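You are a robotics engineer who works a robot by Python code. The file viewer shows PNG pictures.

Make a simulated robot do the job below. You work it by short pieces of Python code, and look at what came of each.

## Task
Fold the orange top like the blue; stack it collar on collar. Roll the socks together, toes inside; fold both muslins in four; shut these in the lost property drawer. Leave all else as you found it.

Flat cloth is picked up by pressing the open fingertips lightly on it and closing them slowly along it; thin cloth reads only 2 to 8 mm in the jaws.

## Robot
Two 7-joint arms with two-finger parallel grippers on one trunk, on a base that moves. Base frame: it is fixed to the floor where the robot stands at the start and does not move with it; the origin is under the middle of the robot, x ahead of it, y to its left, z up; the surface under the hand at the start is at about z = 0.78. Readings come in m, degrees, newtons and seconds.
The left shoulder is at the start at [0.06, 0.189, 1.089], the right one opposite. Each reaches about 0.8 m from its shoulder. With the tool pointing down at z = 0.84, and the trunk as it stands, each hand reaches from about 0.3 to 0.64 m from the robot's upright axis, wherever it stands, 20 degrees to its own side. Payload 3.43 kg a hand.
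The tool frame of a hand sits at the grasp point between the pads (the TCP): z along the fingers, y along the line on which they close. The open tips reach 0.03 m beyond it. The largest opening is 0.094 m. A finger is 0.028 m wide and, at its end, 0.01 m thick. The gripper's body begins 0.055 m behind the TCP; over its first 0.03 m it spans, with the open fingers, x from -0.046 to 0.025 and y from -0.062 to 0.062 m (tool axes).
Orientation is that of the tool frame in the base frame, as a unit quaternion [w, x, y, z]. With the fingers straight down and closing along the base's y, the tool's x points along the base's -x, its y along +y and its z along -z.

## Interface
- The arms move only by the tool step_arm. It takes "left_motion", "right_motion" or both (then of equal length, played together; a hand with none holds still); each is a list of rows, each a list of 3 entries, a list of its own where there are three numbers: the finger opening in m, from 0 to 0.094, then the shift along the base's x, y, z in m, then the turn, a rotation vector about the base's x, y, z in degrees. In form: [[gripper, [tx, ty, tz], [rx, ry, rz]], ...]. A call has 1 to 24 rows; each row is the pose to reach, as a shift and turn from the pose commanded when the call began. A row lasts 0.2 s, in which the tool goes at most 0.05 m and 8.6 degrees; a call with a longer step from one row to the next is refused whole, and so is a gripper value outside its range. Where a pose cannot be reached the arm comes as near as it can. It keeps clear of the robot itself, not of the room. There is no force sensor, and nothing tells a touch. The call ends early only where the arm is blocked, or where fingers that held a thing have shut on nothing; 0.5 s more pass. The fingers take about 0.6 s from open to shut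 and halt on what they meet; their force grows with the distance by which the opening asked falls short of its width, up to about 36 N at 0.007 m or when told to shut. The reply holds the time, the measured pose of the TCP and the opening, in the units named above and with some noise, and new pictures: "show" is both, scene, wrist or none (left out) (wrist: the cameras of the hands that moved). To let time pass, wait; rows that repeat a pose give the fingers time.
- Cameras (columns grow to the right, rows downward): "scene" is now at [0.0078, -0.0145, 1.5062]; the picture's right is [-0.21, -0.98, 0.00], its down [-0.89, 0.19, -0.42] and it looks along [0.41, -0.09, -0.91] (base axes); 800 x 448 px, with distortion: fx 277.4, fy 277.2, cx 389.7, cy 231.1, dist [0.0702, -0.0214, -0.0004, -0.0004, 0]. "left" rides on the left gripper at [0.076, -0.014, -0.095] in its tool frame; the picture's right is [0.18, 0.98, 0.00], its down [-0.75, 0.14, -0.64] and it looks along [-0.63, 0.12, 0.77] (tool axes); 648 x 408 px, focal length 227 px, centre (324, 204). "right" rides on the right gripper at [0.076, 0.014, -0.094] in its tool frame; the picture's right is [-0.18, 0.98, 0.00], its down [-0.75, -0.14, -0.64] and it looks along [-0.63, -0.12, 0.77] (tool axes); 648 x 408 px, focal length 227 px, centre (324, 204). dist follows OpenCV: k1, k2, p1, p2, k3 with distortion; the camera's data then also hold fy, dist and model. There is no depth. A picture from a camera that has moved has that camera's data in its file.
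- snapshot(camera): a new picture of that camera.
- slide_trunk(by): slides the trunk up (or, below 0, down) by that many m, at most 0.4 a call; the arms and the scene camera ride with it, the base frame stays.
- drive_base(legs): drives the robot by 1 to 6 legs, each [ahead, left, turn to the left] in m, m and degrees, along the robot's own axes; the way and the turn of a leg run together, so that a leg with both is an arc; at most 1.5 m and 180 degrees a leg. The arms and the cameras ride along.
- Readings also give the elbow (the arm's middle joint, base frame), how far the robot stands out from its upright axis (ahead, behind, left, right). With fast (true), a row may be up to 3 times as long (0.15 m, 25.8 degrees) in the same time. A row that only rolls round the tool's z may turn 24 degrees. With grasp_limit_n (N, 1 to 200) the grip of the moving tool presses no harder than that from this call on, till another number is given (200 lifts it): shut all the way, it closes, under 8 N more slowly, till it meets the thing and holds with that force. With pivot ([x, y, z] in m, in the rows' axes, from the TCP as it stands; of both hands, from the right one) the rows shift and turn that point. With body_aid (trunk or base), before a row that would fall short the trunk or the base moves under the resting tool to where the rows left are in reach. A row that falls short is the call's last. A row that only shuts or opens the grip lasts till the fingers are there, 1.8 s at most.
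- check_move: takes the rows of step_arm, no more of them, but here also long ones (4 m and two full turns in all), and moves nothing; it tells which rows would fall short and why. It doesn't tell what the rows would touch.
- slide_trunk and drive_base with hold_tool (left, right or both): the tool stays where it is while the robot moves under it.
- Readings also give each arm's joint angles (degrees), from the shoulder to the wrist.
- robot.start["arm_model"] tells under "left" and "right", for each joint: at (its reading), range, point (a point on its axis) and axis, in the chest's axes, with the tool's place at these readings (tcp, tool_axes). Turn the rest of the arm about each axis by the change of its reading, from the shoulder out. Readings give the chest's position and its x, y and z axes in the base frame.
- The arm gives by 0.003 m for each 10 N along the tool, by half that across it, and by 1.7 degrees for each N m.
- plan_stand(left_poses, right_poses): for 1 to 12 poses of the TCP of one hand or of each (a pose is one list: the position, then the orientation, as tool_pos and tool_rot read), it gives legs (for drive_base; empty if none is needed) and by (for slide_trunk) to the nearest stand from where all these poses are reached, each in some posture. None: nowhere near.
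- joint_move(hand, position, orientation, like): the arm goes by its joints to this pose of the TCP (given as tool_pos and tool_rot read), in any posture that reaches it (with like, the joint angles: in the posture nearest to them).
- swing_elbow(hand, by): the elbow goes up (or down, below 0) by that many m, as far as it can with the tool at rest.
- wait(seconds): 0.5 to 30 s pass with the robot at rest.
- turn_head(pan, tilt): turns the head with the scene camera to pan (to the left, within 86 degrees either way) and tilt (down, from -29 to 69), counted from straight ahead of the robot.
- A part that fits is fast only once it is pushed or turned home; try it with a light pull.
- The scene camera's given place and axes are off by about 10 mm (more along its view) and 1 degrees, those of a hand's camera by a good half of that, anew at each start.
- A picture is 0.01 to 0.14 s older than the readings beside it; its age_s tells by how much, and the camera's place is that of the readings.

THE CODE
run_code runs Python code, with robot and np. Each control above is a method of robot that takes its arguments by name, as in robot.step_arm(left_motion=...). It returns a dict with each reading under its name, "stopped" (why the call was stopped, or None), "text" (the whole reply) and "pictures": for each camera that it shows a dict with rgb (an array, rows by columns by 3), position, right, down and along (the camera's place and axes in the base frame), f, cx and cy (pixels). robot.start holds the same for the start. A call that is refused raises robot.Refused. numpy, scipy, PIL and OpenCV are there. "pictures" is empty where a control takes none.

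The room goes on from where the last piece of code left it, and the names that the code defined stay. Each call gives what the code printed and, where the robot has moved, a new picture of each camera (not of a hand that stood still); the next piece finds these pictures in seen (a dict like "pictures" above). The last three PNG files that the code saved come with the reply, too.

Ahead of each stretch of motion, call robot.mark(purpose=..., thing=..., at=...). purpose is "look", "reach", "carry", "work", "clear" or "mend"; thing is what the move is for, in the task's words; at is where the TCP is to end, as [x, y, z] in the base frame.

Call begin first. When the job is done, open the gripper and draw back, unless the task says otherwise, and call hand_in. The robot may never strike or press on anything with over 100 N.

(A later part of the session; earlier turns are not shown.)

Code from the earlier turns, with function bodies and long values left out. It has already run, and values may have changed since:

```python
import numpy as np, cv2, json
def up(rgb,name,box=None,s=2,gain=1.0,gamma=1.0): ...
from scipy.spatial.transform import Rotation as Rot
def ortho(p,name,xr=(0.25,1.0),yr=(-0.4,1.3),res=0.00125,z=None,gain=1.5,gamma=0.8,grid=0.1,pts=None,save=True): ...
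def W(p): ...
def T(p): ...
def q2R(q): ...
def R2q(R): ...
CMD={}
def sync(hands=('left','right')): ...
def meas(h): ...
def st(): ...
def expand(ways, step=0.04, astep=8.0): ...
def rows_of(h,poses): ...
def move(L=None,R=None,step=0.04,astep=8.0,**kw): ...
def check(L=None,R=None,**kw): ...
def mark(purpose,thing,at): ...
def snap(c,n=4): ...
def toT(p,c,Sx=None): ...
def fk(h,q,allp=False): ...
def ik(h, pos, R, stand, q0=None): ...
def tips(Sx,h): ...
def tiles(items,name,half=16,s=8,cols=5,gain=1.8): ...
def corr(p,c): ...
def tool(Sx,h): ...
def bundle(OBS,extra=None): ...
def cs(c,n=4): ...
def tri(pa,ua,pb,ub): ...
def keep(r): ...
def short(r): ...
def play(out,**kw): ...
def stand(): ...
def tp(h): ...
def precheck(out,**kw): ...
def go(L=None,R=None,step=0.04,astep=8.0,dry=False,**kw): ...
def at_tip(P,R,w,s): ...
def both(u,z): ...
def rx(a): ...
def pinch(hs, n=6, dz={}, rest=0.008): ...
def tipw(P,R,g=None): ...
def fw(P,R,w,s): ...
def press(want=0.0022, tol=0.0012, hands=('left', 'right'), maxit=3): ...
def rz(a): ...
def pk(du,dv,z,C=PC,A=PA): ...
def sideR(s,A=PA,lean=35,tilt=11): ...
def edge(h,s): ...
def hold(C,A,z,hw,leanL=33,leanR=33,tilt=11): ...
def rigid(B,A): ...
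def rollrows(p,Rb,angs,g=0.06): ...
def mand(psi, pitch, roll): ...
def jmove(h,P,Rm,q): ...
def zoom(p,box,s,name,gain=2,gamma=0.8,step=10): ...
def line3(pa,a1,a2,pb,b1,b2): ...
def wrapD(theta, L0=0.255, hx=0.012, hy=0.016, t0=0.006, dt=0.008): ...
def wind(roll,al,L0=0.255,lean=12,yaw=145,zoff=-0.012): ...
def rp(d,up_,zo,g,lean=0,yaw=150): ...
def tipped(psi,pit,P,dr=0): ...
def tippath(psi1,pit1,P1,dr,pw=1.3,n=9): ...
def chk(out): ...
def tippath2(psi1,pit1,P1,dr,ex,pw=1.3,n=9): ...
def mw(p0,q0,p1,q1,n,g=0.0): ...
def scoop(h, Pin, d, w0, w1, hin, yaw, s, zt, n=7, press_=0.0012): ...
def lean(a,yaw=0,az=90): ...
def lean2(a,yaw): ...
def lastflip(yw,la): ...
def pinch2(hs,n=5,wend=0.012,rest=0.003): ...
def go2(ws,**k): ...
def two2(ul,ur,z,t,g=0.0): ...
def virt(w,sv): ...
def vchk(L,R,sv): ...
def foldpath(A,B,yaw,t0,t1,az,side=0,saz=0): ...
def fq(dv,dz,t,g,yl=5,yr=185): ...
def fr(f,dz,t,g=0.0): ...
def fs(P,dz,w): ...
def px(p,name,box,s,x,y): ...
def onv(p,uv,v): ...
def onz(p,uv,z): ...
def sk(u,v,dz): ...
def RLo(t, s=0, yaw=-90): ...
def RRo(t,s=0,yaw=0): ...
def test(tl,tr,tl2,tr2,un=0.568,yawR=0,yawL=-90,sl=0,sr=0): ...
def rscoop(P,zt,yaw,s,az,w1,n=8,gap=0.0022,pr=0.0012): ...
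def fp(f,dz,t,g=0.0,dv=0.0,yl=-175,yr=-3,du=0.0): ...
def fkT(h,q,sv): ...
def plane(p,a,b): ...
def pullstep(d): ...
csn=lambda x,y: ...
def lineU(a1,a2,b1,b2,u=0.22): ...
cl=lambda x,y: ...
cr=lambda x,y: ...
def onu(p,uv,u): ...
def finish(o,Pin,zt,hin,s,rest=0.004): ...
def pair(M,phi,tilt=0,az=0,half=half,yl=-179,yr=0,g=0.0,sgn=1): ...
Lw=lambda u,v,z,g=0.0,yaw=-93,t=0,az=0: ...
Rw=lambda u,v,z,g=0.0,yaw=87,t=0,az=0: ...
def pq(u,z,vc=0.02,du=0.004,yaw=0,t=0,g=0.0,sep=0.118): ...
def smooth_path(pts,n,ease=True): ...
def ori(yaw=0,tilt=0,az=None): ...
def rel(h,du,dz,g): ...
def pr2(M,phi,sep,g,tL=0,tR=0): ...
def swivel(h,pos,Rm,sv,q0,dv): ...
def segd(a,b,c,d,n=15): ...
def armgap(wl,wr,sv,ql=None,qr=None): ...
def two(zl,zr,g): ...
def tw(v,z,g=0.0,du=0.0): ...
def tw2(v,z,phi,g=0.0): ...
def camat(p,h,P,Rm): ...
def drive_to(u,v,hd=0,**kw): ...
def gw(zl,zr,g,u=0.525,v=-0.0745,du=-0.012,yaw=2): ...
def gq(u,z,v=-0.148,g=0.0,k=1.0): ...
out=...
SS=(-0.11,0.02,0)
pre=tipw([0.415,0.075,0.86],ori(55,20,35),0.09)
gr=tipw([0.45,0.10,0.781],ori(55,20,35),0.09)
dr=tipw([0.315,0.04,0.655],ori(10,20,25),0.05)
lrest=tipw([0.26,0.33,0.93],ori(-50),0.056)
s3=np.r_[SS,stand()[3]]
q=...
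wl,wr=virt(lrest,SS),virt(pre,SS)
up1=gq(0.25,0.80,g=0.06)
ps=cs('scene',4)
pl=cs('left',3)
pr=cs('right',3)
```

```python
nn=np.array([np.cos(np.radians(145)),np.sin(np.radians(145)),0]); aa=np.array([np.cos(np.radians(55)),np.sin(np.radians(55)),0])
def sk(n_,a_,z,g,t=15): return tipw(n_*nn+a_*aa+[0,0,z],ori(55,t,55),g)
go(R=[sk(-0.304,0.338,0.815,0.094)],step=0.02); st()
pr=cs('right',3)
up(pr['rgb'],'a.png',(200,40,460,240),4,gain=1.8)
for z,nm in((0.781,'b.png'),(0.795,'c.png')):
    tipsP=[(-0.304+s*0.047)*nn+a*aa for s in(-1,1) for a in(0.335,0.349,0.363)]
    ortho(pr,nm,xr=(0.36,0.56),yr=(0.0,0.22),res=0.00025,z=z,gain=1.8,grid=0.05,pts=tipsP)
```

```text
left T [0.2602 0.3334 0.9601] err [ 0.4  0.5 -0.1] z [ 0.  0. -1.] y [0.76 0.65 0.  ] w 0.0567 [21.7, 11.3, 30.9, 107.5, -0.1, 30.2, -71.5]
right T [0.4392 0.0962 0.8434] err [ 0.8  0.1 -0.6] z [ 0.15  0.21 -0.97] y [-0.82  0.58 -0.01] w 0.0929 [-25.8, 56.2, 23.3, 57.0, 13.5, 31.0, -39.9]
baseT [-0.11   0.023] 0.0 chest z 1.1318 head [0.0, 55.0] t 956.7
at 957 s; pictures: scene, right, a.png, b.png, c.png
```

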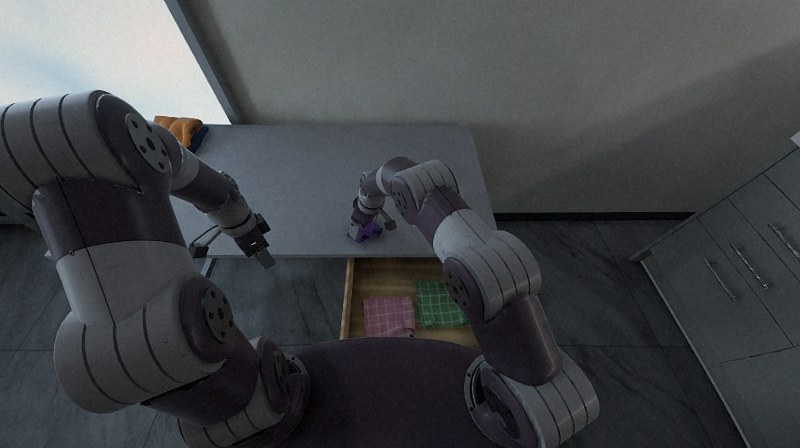

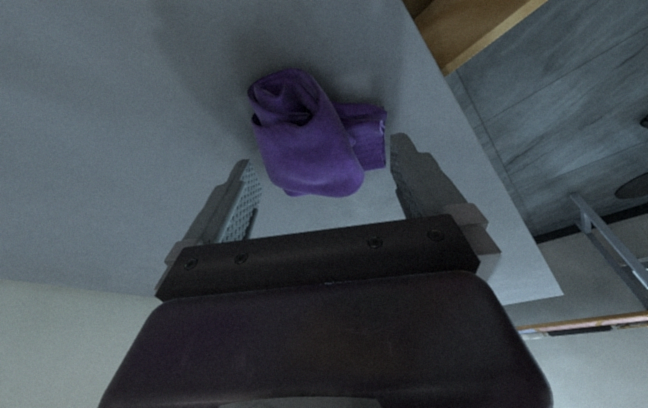

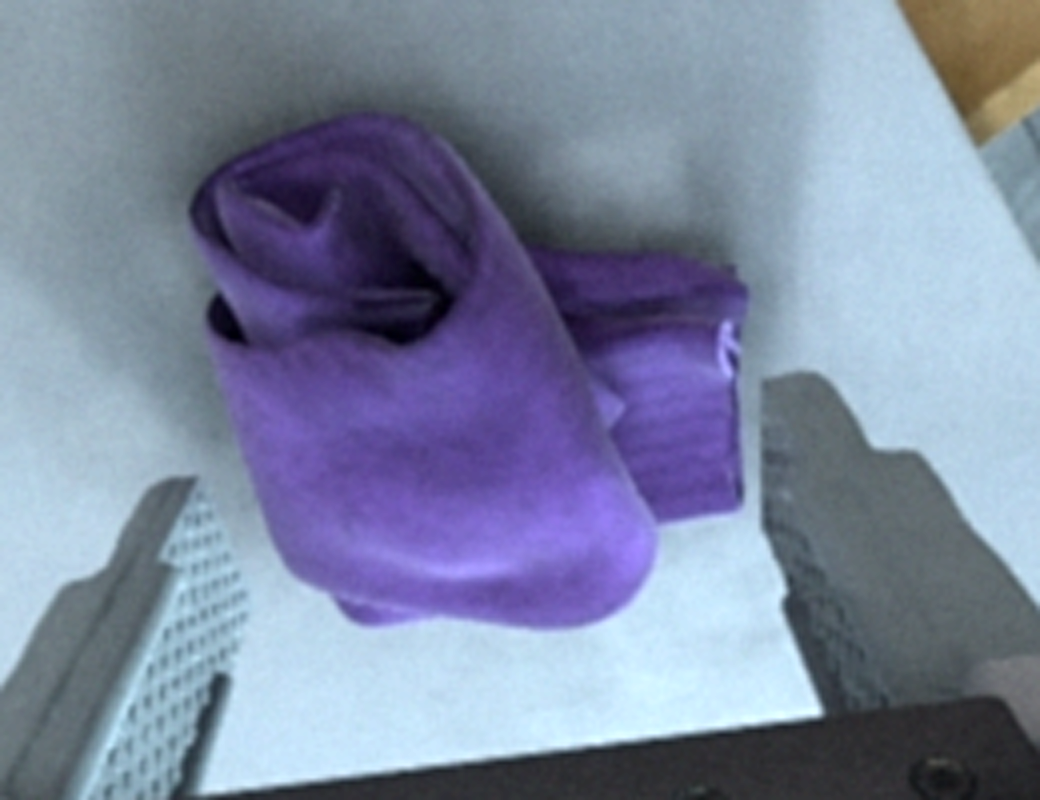

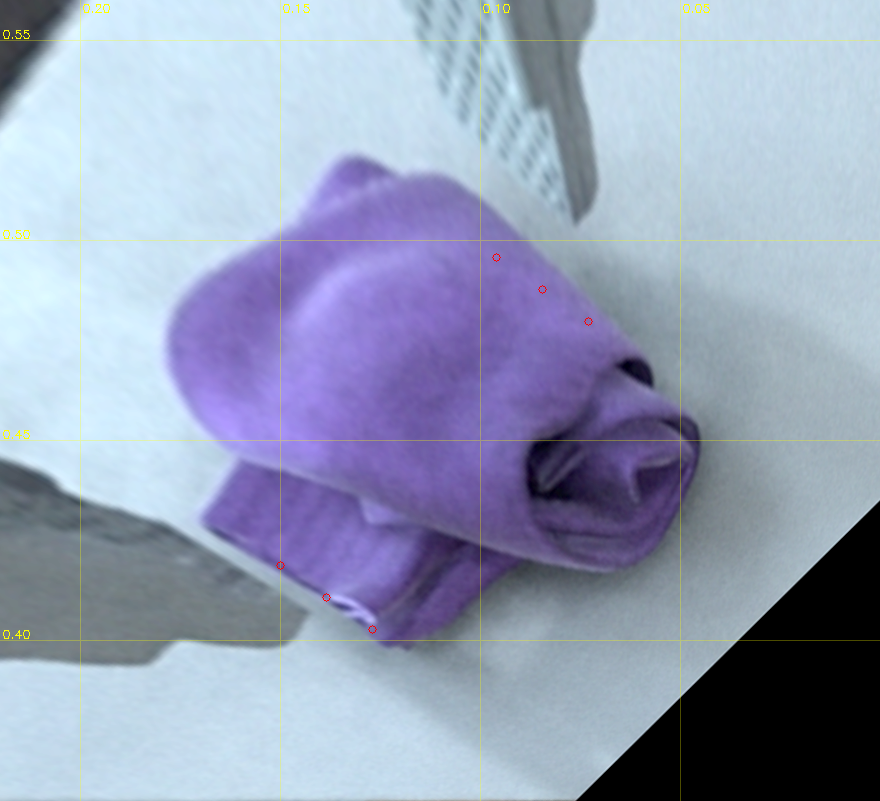

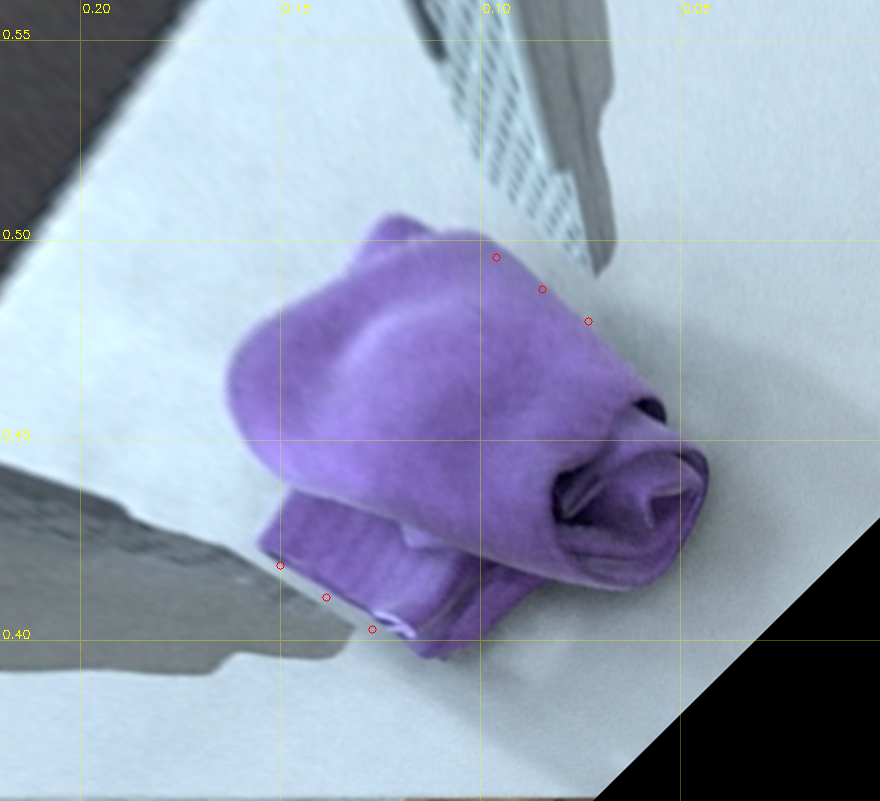

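```python
go(R=[sk(-0.303,0.345,0.797,0.094),sk(-0.301,0.349,0.7835,0.094)],step=[0.01,0.005])
press(0.0012,hands=('right',))
zc=CMD['right'][0][2]-0.03*np.cos(np.radians(15))
rows=[list(sk(-0.301-0.013*f,0.349,zc,0.094-0.054*g_)) for f,g_ in zip([0.25,0.5,0.75,0.95,1,1,1.001],[0.14,0.28,0.42,0.56,0.7,0.85,1.0])]
play({'right':rows}); st()
pr=cs('right',2); up(pr['rgb'],'a.png',(200,40,460,240),4,gain=1.8)
pl=cs('left',3); up(pl['rgb'],'b.png',(240,190,360,270),8,gain=2.2)
```

```text
press {'right': (np.float64(0.8168), np.float64(1.5))}
left T [0.26   0.3331 0.9603] err [0.2 0.2 0.1] z [ 0.  0. -1.] y [0.76 0.65 0.  ] w 0.0567 [21.6, 11.3, 30.9, 107.4, -0.1, 30.2, -71.4]
right T [0.4549 0.0996 0.8169] err [1.9 0.2 1.6] z [ 0.15  0.22 -0.96] y [-0.82  0.57  0.  ] w 0.0383 [-25.2, 64.3, 20.4, 50.1, 14.3, 32.6, -41.2]
baseT [-0.11   0.023] 0.0 chest z 1.1317 head [0.0, 55.0] t 961.0
at 961 s; pictures: scene, right, a.png, b.png
```

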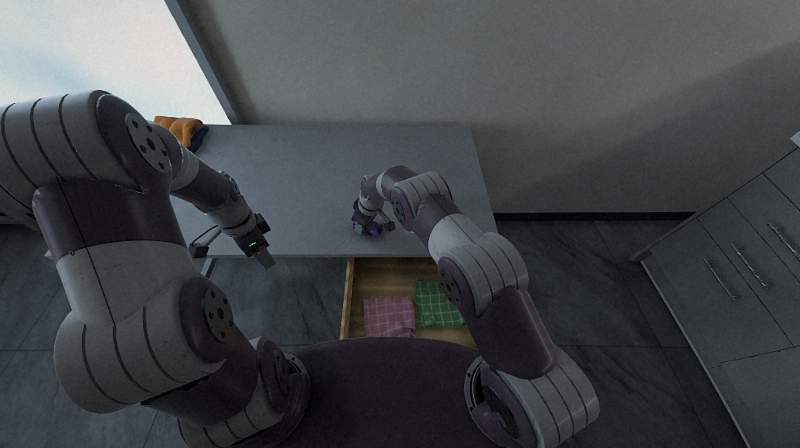

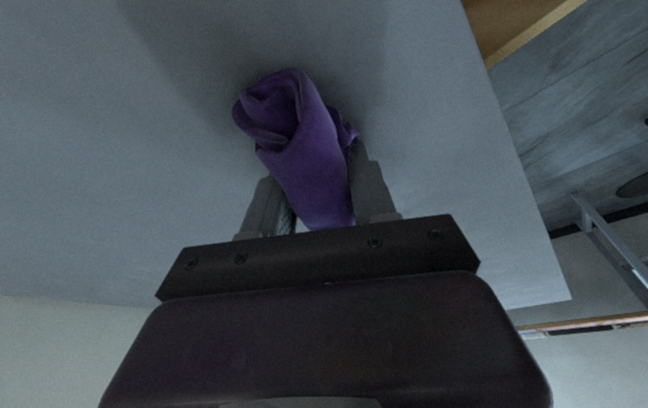

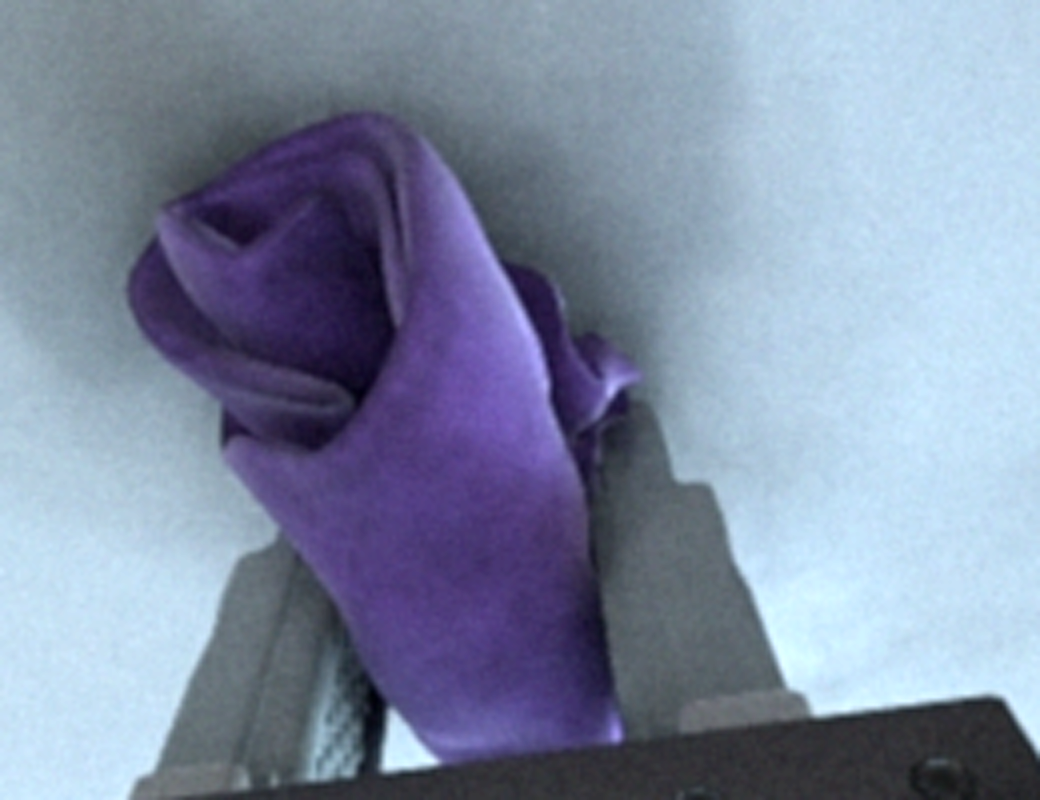

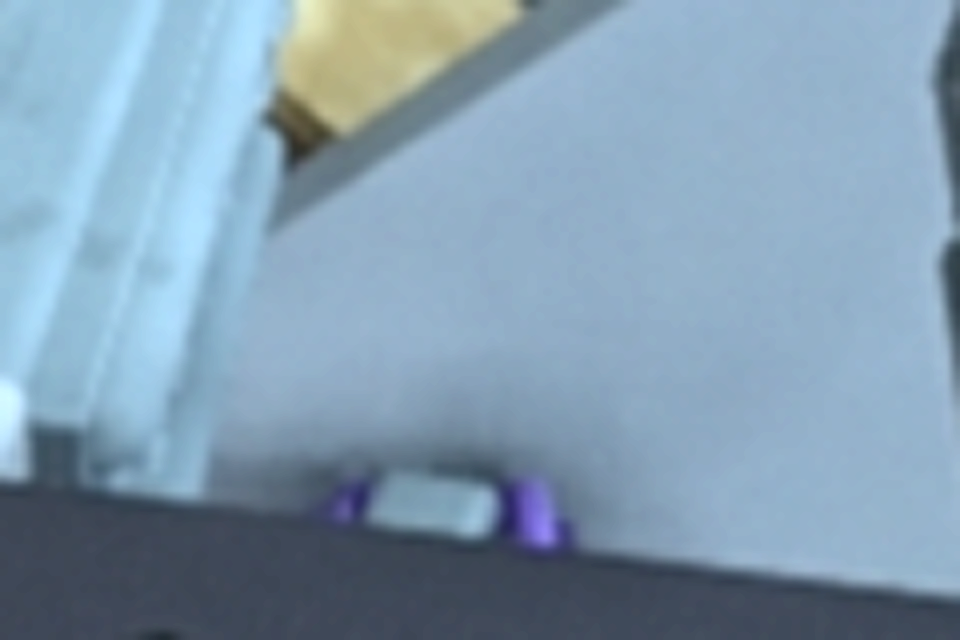

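```python
mark('carry','socks',[0.31,0.045,0.685])
go(R=[sk(-0.3141,0.349,zc+0.001,0.032),sk(-0.314,0.349,zc+0.002,0.026),sk(-0.3141,0.349,zc+0.003,0.026),sk(-0.314,0.345,zc+0.04,0.026)],step=[0.01,0.01,0.01,0.012]); st()
pr=cs('right',2); up(pr['rgb'],'a.png',(200,40,460,240),4,gain=1.8)
ps=cs('scene',4); up(ps['rgb'],'b.png',(335,195,405,255),12,gain=2.2)
pl=cs('left',3); up(pl['rgb'],'c.png',(240,190,360,270),8,gain=2.2)
```

```text
left T [0.2603 0.333  0.9602] err [0.5 0.1 0. ] z [ 0.  0. -1.] y [0.76 0.65 0.  ] w 0.0567 [21.7, 11.3, 30.9, 107.5, -0.1, 30.2, -71.5]
right T [0.4518 0.0956 0.8541] err [ 1.1 -0.5 -1.2] z [ 0.15  0.21 -0.97] y [-0.82  0.57 -0.  ] w 0.0248 [-25.1, 57.8, 21.0, 54.4, 12.9, 34.5, -39.6]
baseT [-0.11   0.023] 0.0 chest z 1.1316 head [0.0, 55.0] t 962.9
at 963 s; pictures: scene, right, a.png, b.png, c.png
```

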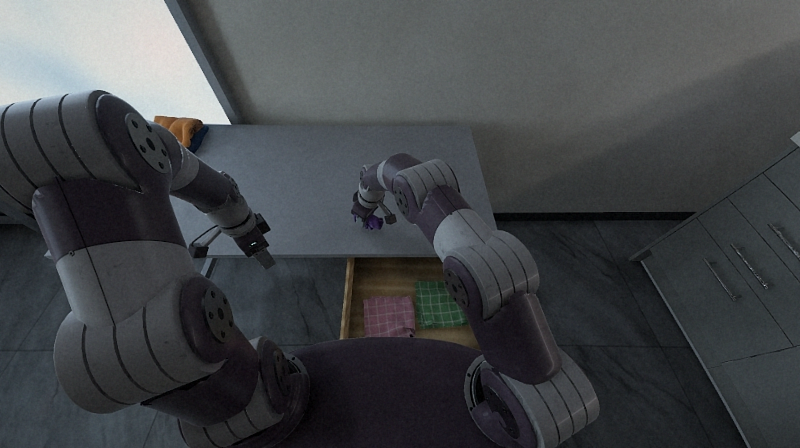

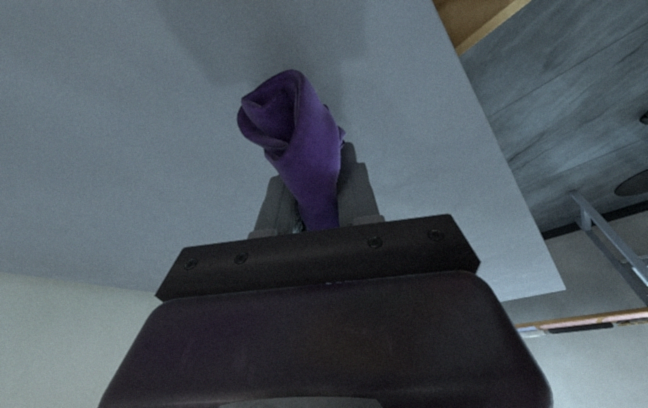

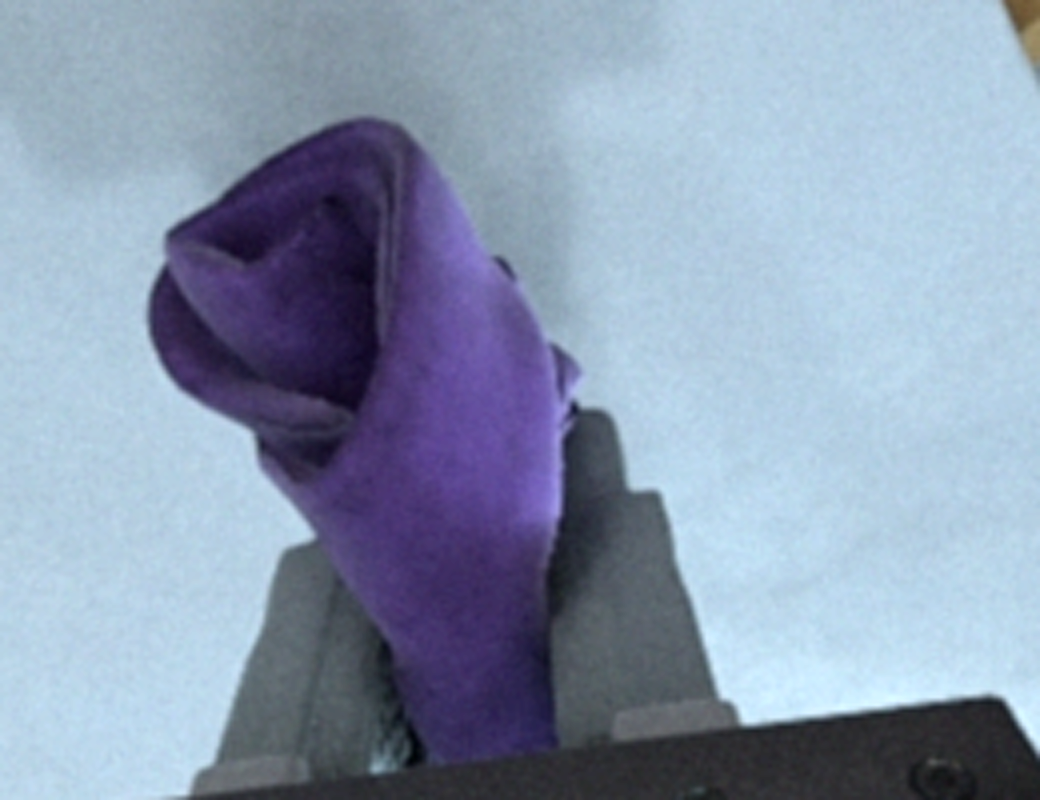

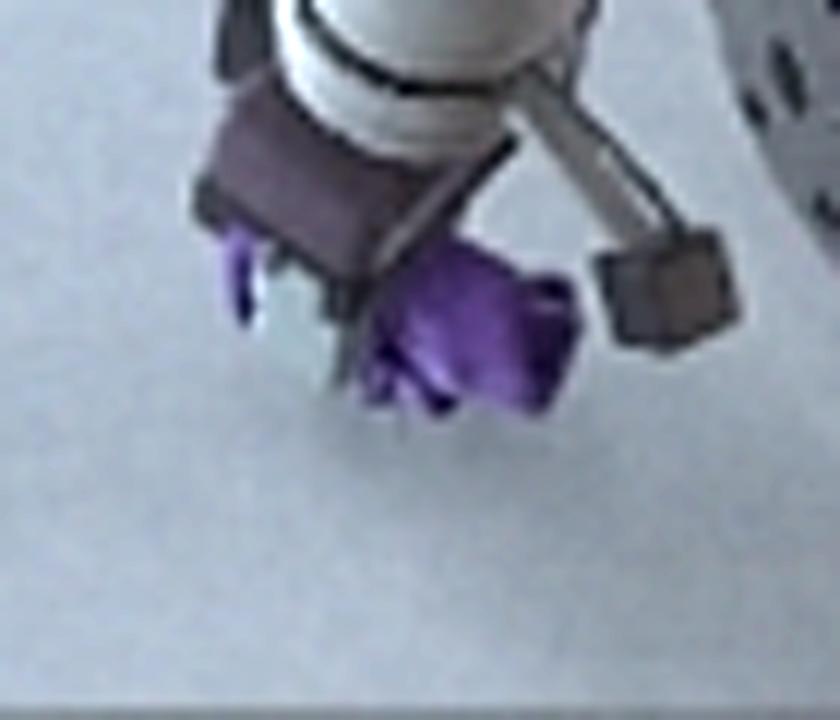

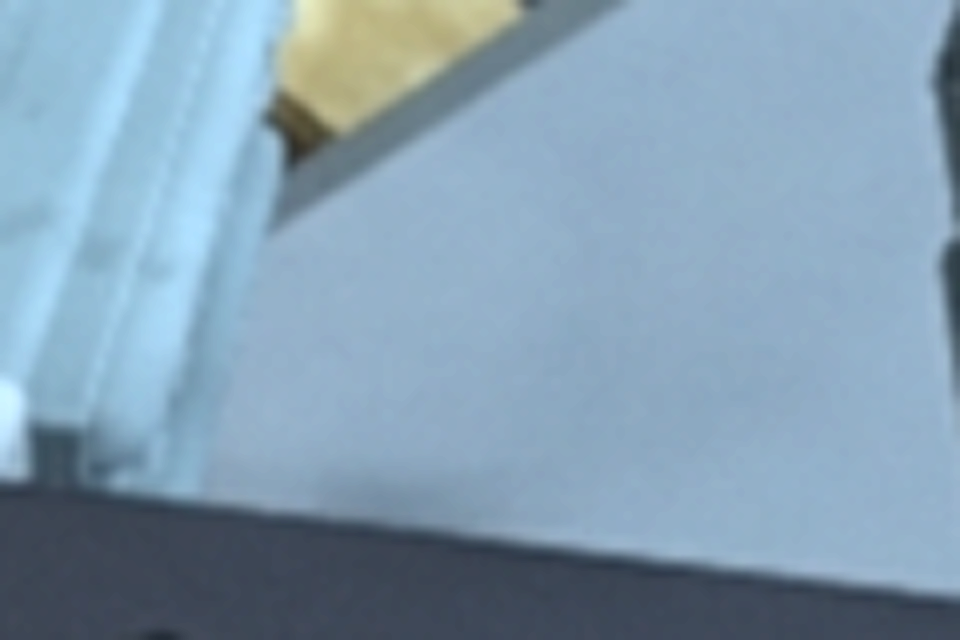

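```python
def body_pts(w):
    P,Rm,g=w; hy=max(0.044,min(0.062,g/2+0.018))
    pts=[(x,y,z) for x in(-0.046,0.025) for y in(-hy,hy) for z in np.linspace(-0.055,-0.12,8)]
    pts+=[(-0.06,y,z) for y in(-0.022,0.022) for z in np.linspace(-0.07,-0.13,7)]
    pts+=[(x,s*(g/2+0.016),z) for x in(-0.014,0.014) for s in(-1,1) for z in np.linspace(-0.05,0.02,6)]
    pts+=[(0.076+dx,0.014+dy,-0.094+dz) for dx in(-0.02,0.02) for dy in(-0.018,0.018) for dz in(-0.02,0.015)]
    return np.array(P)+Rm.apply(pts)
def boxd(X,lo,hi): return np.linalg.norm(np.maximum(0,np.maximum(np.array(lo)-X,X-np.array(hi))),axis=1).min()
def clear(w):
    X=body_pts(w)
    return dict(table=round(boxd(X,(0.351,-1,0.745),(1,1,0.778)),3),lwall=round(boxd(X,(0.05,0.142,0.6),(0.42,0.16,0.741)),3),panel=round(boxd(X,(0.049,-0.28,0.6),(0.07,0.17,0.753)),3),low=round(X[:,2].min(),3))
def lean(yaw,t,r): return Rot.from_rotvec(np.radians(r)*np.array([-np.cos(np.radians(yaw)),-np.sin(np.radians(yaw)),0]))*ori(yaw,t,yaw)
SE=(-0.295,0.0,0); s3=np.r_[SE,stand()[3]]
for yaw,t,r,u0,v0 in[(40,18,20,0.32,0.04),(50,15,20,0.325,0.035),(55,15,22,0.325,0.03),(30,18,20,0.32,0.04)]:
    Rm=lean(yaw,t,r); w=tipw([u0,v0,0.664],Rm,0.026); w2=tipw([u0,v0,0.67],Rm,0.06)
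    print(yaw,t,r,Rm.apply([0,0,1]).round(2),Rm.apply([0,1,0]).round(2),clear(w),clear(w2),ik('right',w[0],w[1],s3))
```

```text
40 18 20 [ 0.45 -0.05 -0.89] [-0.6   0.72 -0.34] {'table': np.float64(0.012), 'lwall': np.float64(0.034), 'panel': np.float64(0.103), 'low': np.float64(0.659)} {'table': np.float64(0.01), 'lwall': np.float64(0.031), 'panel': np.float64(0.103), 'low': np.float64(0.659)} (array([-28.32746839,  89.72123871,  20.34282972,  26.46158112,
       -36.19062264,  25.62280339,  15.61127768]), np.float64(0.0008107904241054751), np.float64(0.0))
50 15 20 [ 0.42 -0.01 -0.91] [-0.72  0.6  -0.34] {'table': np.float64(0.005), 'lwall': np.float64(0.043), 'panel': np.float64(0.119), 'low': np.float64(0.66)} {'table': np.float64(0.002), 'lwall': np.float64(0.04), 'panel': np.float64(0.119), 'low': np.float64(0.66)} (array([-26.39099429,  91.47455481,  13.78772667,  32.26887837,
       -30.13219546,  23.27966583,  -0.43488798]), np.float64(0.0001627081761340089), np.float64(0.0))
55 15 22 [ 0.44  0.   -0.9 ] [-0.76  0.53 -0.37] {'table': np.float64(0.009), 'lwall': np.float64(0.05), 'panel': np.float64(0.121), 'low': np.float64(0.659)} {'table': np.float64(0.006), 'lwall': np.float64(0.048), 'panel': np.float64(0.122), 'low': np.float64(0.658)} (array([-25.73728865,  87.90997613,  19.43108878,  32.29463918,
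       -34.45757612,  19.46373379,  -1.61348882]), np.float64(0.00016189415752622947), np.float64(0.0))
30 18 20 [ 0.43 -0.13 -0.89] [-0.47  0.81 -0.34] {'table': np.float64(0.011), 'lwall': np.float64(0.029), 'panel': np.float64(0.099), 'low': np.float64(0.659)} {'table': np.float64(0.01), 'lwall': np.float64(0.026), 'panel': np.float64(0.099), 'low': np.float64(0.659)} (array([-29.88536138,  96.21447805,  11.53790772,  25.50117118,
       -36.35210064,  33.12702758,  25.13950946]), np.float64(0.00020044441706440738), np.float64(0.0))
at 963 s; pictures: none, as the robot has not moved
```

```python
Rd=lean(45,21,20)
n45=np.array([-np.sin(np.radians(45)),np.cos(np.radians(45)),0])
path=[tipw([0.272,0.065,0.77],lean(52,17,6),0.026),tipw([0.285,0.055,0.715],lean(48,19,14),0.026),tipw([0.312,0.05,0.682],Rd,0.026),tipw([0.324,0.05,0.669],Rd,0.026)]
for w in path: print(clear(w))
print(vchk(None,path,SE))
drive_to(*SE)
go(R=path,step=[0.025,0.02,0.014,0.008]); st()
pr=cs('right',2); up(pr['rgb'],'a.png',(140,20,500,280),3,gain=2.2)
ps=cs('scene',4); up(ps['rgb'],'b.png',(330,200,450,300),8,gain=2.2)
```

```text
{'table': np.float64(0.052), 'lwall': np.float64(0.064), 'panel': np.float64(0.13), 'low': np.float64(0.772)}
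{'table': np.float64(0.042), 'lwall': np.float64(0.058), 'panel': np.float64(0.098), 'low': np.float64(0.713)}
{'table': np.float64(0.026), 'lwall': np.float64(0.035), 'panel': np.float64(0.097), 'low': np.float64(0.676)}
{'table': np.float64(0.012), 'lwall': np.float64(0.031), 'panel': np.float64(0.109), 'low': np.float64(0.663)}
(True, 'every row is in reach')
left T [0.0721 0.3107 0.9602] err [ 0.7 -0.1  0. ] z [ 0.  0. -1.] y [0.76 0.65 0.  ] w 0.0567 [21.7, 11.3, 30.9, 107.5, -0.1, 30.2, -71.5]
right T [0.3101 0.0489 0.6949] err [ 0.5 -0.3 -0.4] z [ 0.48  0.03 -0.88] y [-0.66  0.66 -0.34] w 0.0246 [-27.5, 86.7, 24.1, 26.8, -36.8, 19.5, 11.6]
baseT [-0.297 -0.007] 0.1 chest z 1.1319 head [0.0, 55.0] t 973.5
at 974 s; pictures: scene, right, left, a.png, b.png
```

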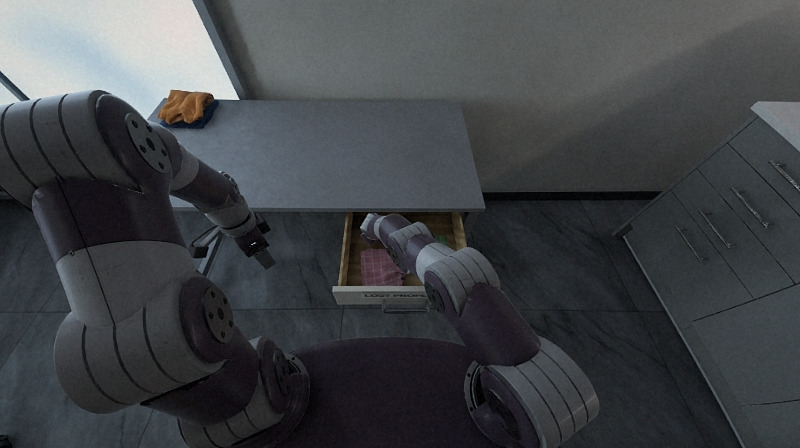

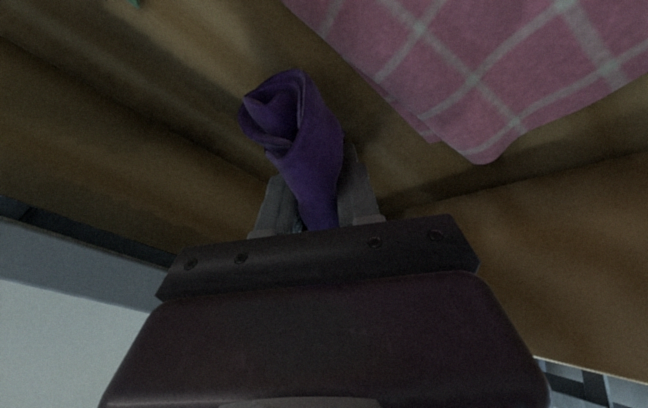

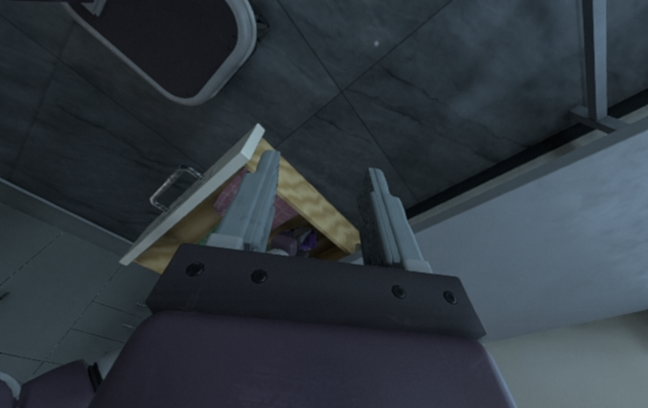

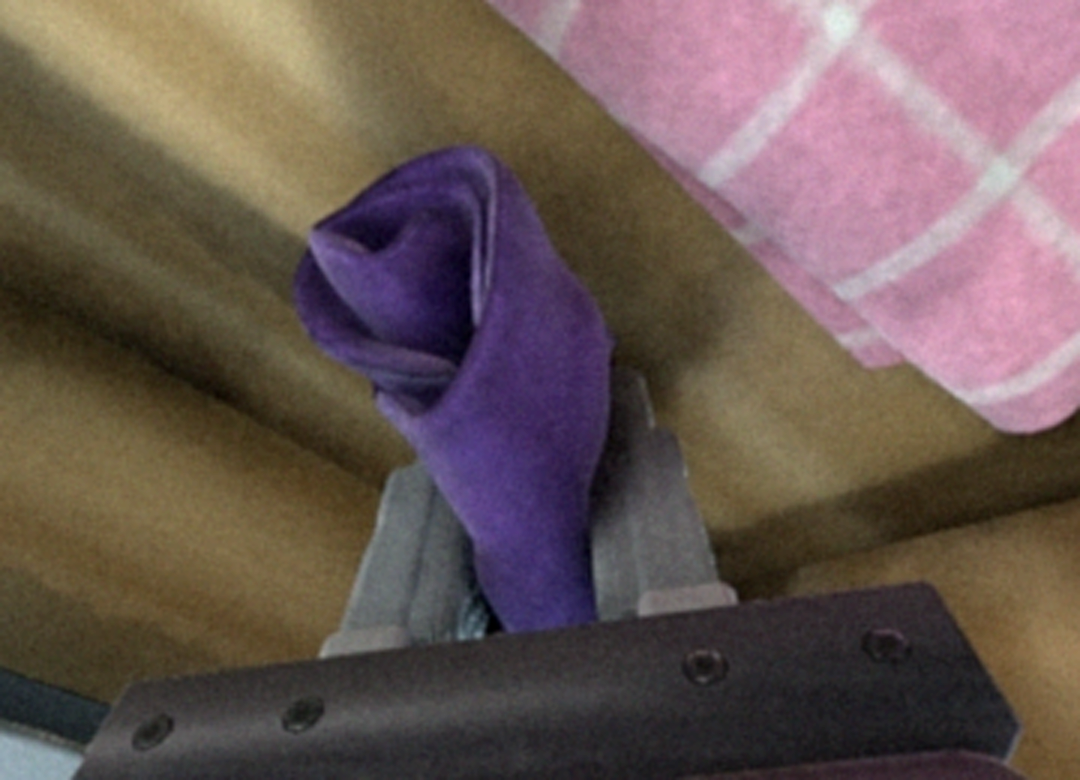

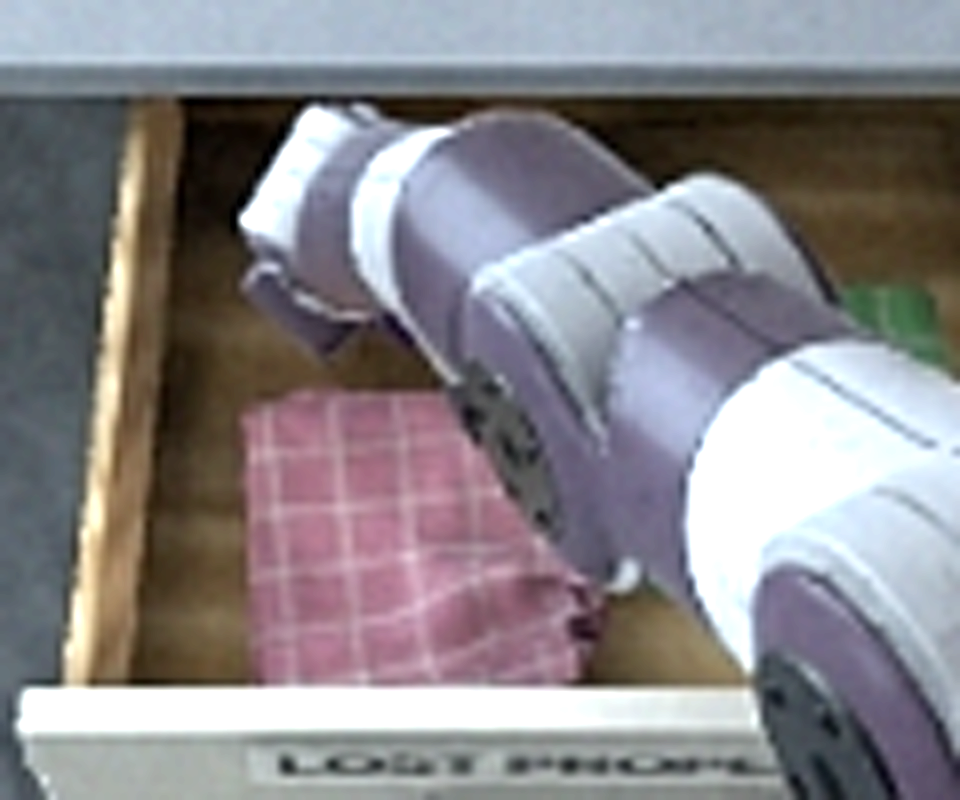

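```python
P0=np.array([0.324,0.05,0.665]); zt=Rd.apply([0,0,1])
rel_=[tipw(P0,Rd,0.026)]+[tipw(P0+f*(0.007*n45+[0,0,0.007]),Rd,0.026+0.04*f) for f in(0.25,0.5,0.75,1.0)]
P1=P0+0.007*n45+[0,0,0.007]
back=[tipw(P1-0.03*zt,Rd,0.068),tipw(P1-0.075*zt+[0,0,0.005],Rd,0.068),tipw([0.265,0.045,0.80],lean(45,15,10),0.068)]
for w in rel_+back: print(clear(w))
go(R=rel_,step=0.005)
pr=cs('right',1); up(pr['rgb'],'a.png',(140,20,500,280),3,gain=2.2)
mark('clear','socks',[0.26,0.045,0.83])
go(R=back,step=[0.01,0.016,0.025]); st()
pr=cs('right',3); up(pr['rgb'],'b.png',(200,20,480,240),4,gain=2.2)
ps=cs('scene',4); up(ps['rgb'],'c.png',(330,200,450,300),8,gain=2.2)
```

```text
{'table': np.float64(0.012), 'lwall': np.float64(0.031), 'panel': np.float64(0.109), 'low': np.float64(0.659)}
{'table': np.float64(0.013), 'lwall': np.float64(0.03), 'panel': np.float64(0.107), 'low': np.float64(0.659)}
{'table': np.float64(0.015), 'lwall': np.float64(0.028), 'panel': np.float64(0.106), 'low': np.float64(0.659)}
{'table': np.float64(0.014), 'lwall': np.float64(0.026), 'panel': np.float64(0.105), 'low': np.float64(0.659)}
{'table': np.float64(0.013), 'lwall': np.float64(0.021), 'panel': np.float64(0.104), 'low': np.float64(0.659)}
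{'table': np.float64(0.017), 'lwall': np.float64(0.036), 'panel': np.float64(0.094), 'low': np.float64(0.685)}
{'table': np.float64(0.031), 'lwall': np.float64(0.046), 'panel': np.float64(0.094), 'low': np.float64(0.73)}
{'table': np.float64(0.063), 'lwall': np.float64(0.083), 'panel': np.float64(0.143), 'low': np.float64(0.797)}
left T [0.0718 0.3106 0.9603] err [ 0.4 -0.2  0.1] z [ 0.  0. -1.] y [0.76 0.65 0.  ] w 0.0567 [21.7, 11.3, 30.9, 107.4, -0.1, 30.2, -71.5]
right T [0.2563 0.0428 0.8283] err [ 0.3 -0.2 -0.2] z [ 0.3   0.07 -0.95] y [-0.7   0.7  -0.17] w 0.068 [-27.0, 51.2, 32.4, 57.9, -12.8, 21.3, -7.7]
baseT [-0.297 -0.007] 0.1 chest z 1.1318 head [0.0, 55.0] t 977.5
at 977 s; pictures: scene, right, a.png, b.png, c.png
```

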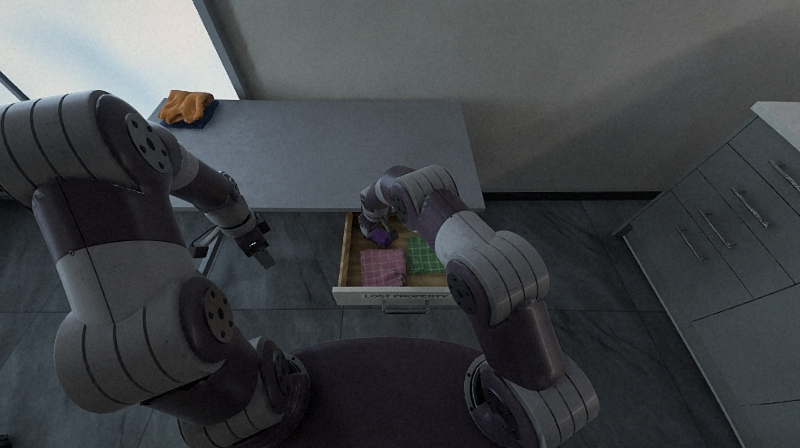

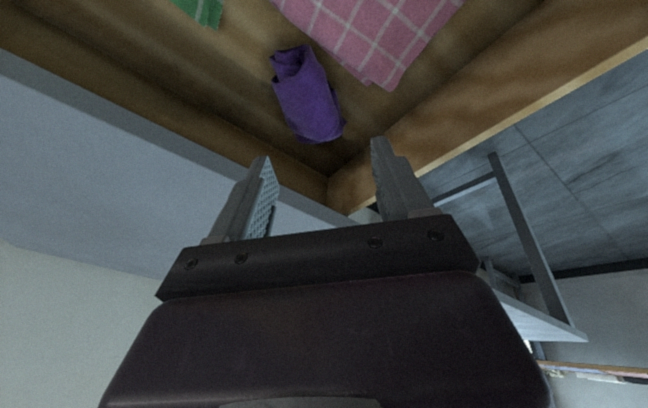

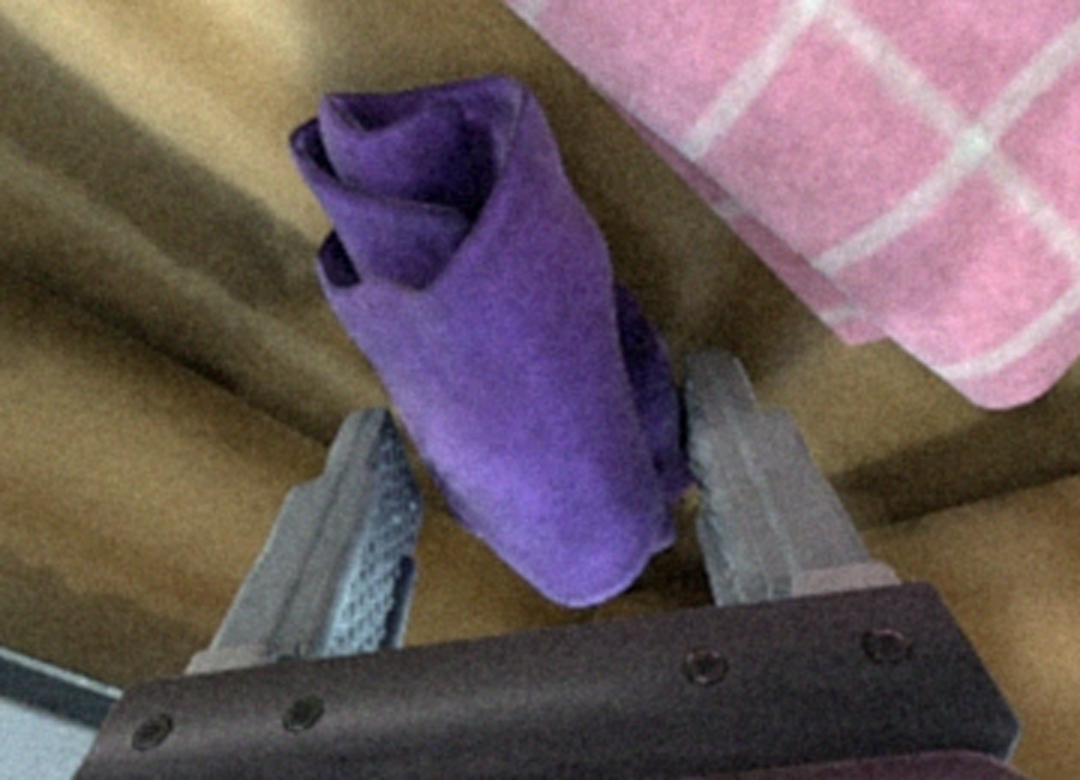

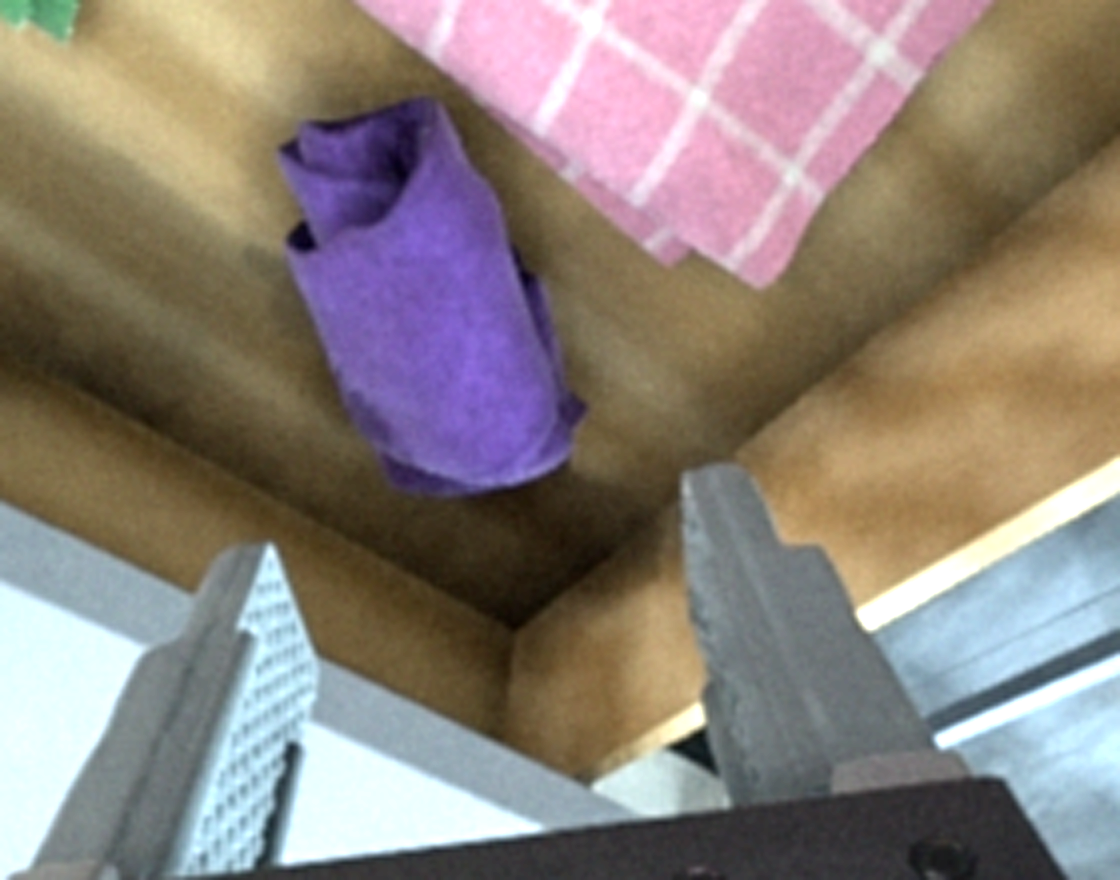

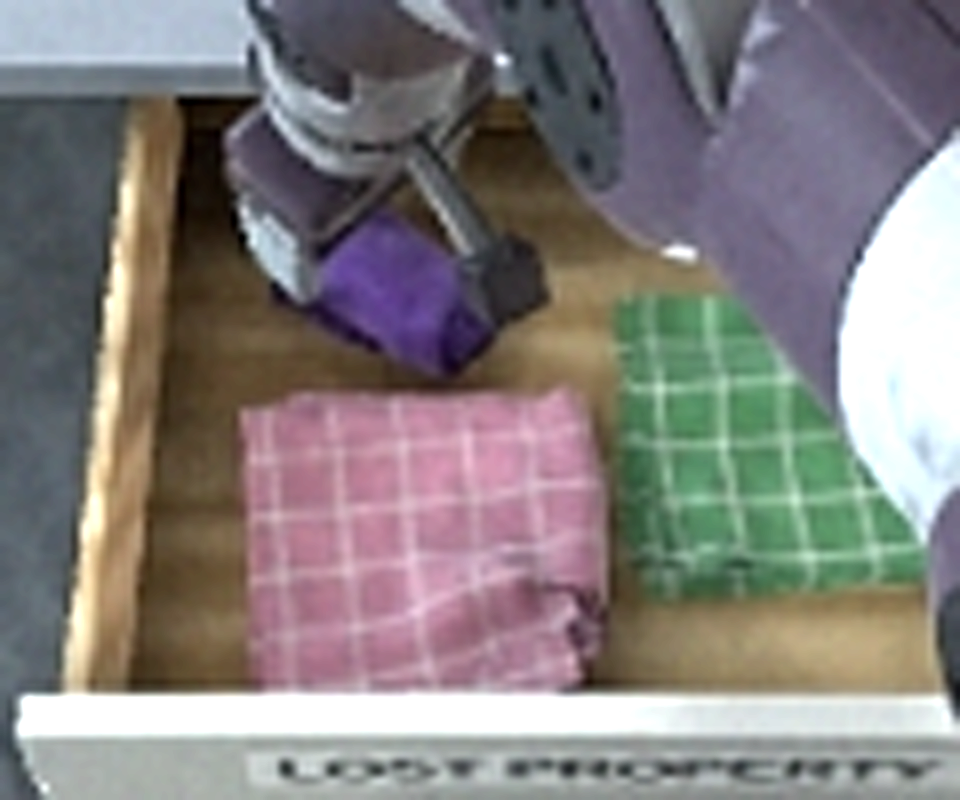

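```python
sv=stand()
def pushpose(u,z=0.676,t=0,v=-0.06): return tipw([u,v,z],ori(90,t,10),0.0)
for dz in(0,-0.08,-0.14):
    s3=sv.copy(); s3[3]+=dz; q=None; print('trunk',dz)
    for w in [tipw([0.12,-0.02,0.82],ori(70),0.02),pushpose(-0.025,0.80),pushpose(-0.025),pushpose(0.1,t=0),pushpose(0.2,t=5),pushpose(0.3,t=12)]:
        q,e1,e2=ik('right',w[0],w[1],s3,q); print('  ',q.round(0),round(e1,1),round(e2,1))
print(go(R=[tipw([0.12,-0.02,0.82],ori(70),0.02),pushpose(-0.025,0.80),pushpose(-0.025),pushpose(0.1,t=0),pushpose(0.2,t=5),pushpose(0.3,t=12)],dry=True))
```

```text
trunk 0
   [-26.  31.  42.  80.   0.  27. -44.] 0.0 0.0
   [-33.  14.  58. 105.   1.   3. -58.] 0.0 0.0
   [-33.  48.  50.  94.  -0. -12. -57.] 0.0 0.0
   [-22.  60.  30.  84.   0.   6. -68.] 0.0 0.0
   [-18.  70.  20.  70.  -2.  15. -70.] 0.0 0.0
   [-15.  85.   8.  51.  -2.  24. -73.] 0.0 0.0
trunk -0.08
   [-26.  22.  36.  87.   0.  35. -44.] 0.0 0.0
   [-33.  -2.  52. 113.   0.  16. -57.] 0.0 0.0
   [-33.  24.  59.  99.  -1.  -2. -56.] 0.0 0.0
   [-22.  39.  42.  85.   0.  14. -68.] 0.0 0.0
   [-18.  51.  31.  72.  -2.  21. -71.] 0.0 0.0
   [-15.  66.  20.  56.  -2.  27. -73.] 0.0 0.0
trunk -0.14
   [-26.  21.  21.  97.   0.  41. -44.] 0.0 0.0
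   [-33.  -4.  37. 122.   0.  25. -57.] 0.0 0.0
   [-33.  22.  40. 118.  -5.  -1. -52.] 0.0 0.0
   [-22.  35.  29.  99.   0.  17. -68.] 0.0 0.0
   [-18.  46.  21.  84.  -2.  24. -71.] 0.0 0.0
   [-15.  60.  13.  67.  -2.  29. -74.] 0.0 0.0
ok
True
at 977 s; pictures: scene
```

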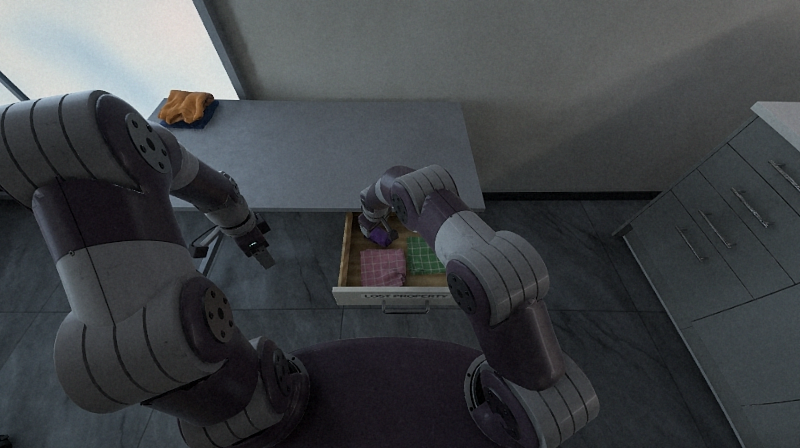

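```python
mark('reach','lost property drawer',[-0.025,-0.03,0.706])
go(R=[tipw([0.11,-0.02,0.81],ori(70),0.03)],step=0.035); st()
ps=cs('scene',6); pr=cs('right',4)
up(pr['rgb'],'a.png',(60,0,500,260),3,gain=1.9)
up(ps['rgb'],'b.png',(330,200,480,300),8,gain=2.2)
```

```text
left T [0.0719 0.3105 0.9603] err [ 0.5 -0.3  0.1] z [ 0.  0. -1.] y [0.76 0.65 0.  ] w 0.0567 [21.6, 11.4, 30.8, 107.3, -0.1, 30.3, -71.4]
right T [ 0.1101 -0.0203  0.8395] err [ 0.1 -0.3 -0.5] z [ 0. -0. -1.] y [-0.94  0.34 -0.  ] w 0.03 [-26.2, 31.8, 40.9, 84.4, -0.4, 22.7, -43.2]
baseT [-0.297 -0.007] 0.1 chest z 1.1318 head [0.0, 55.0] t 978.9
at 979 s; pictures: scene, right, a.png, b.png
```

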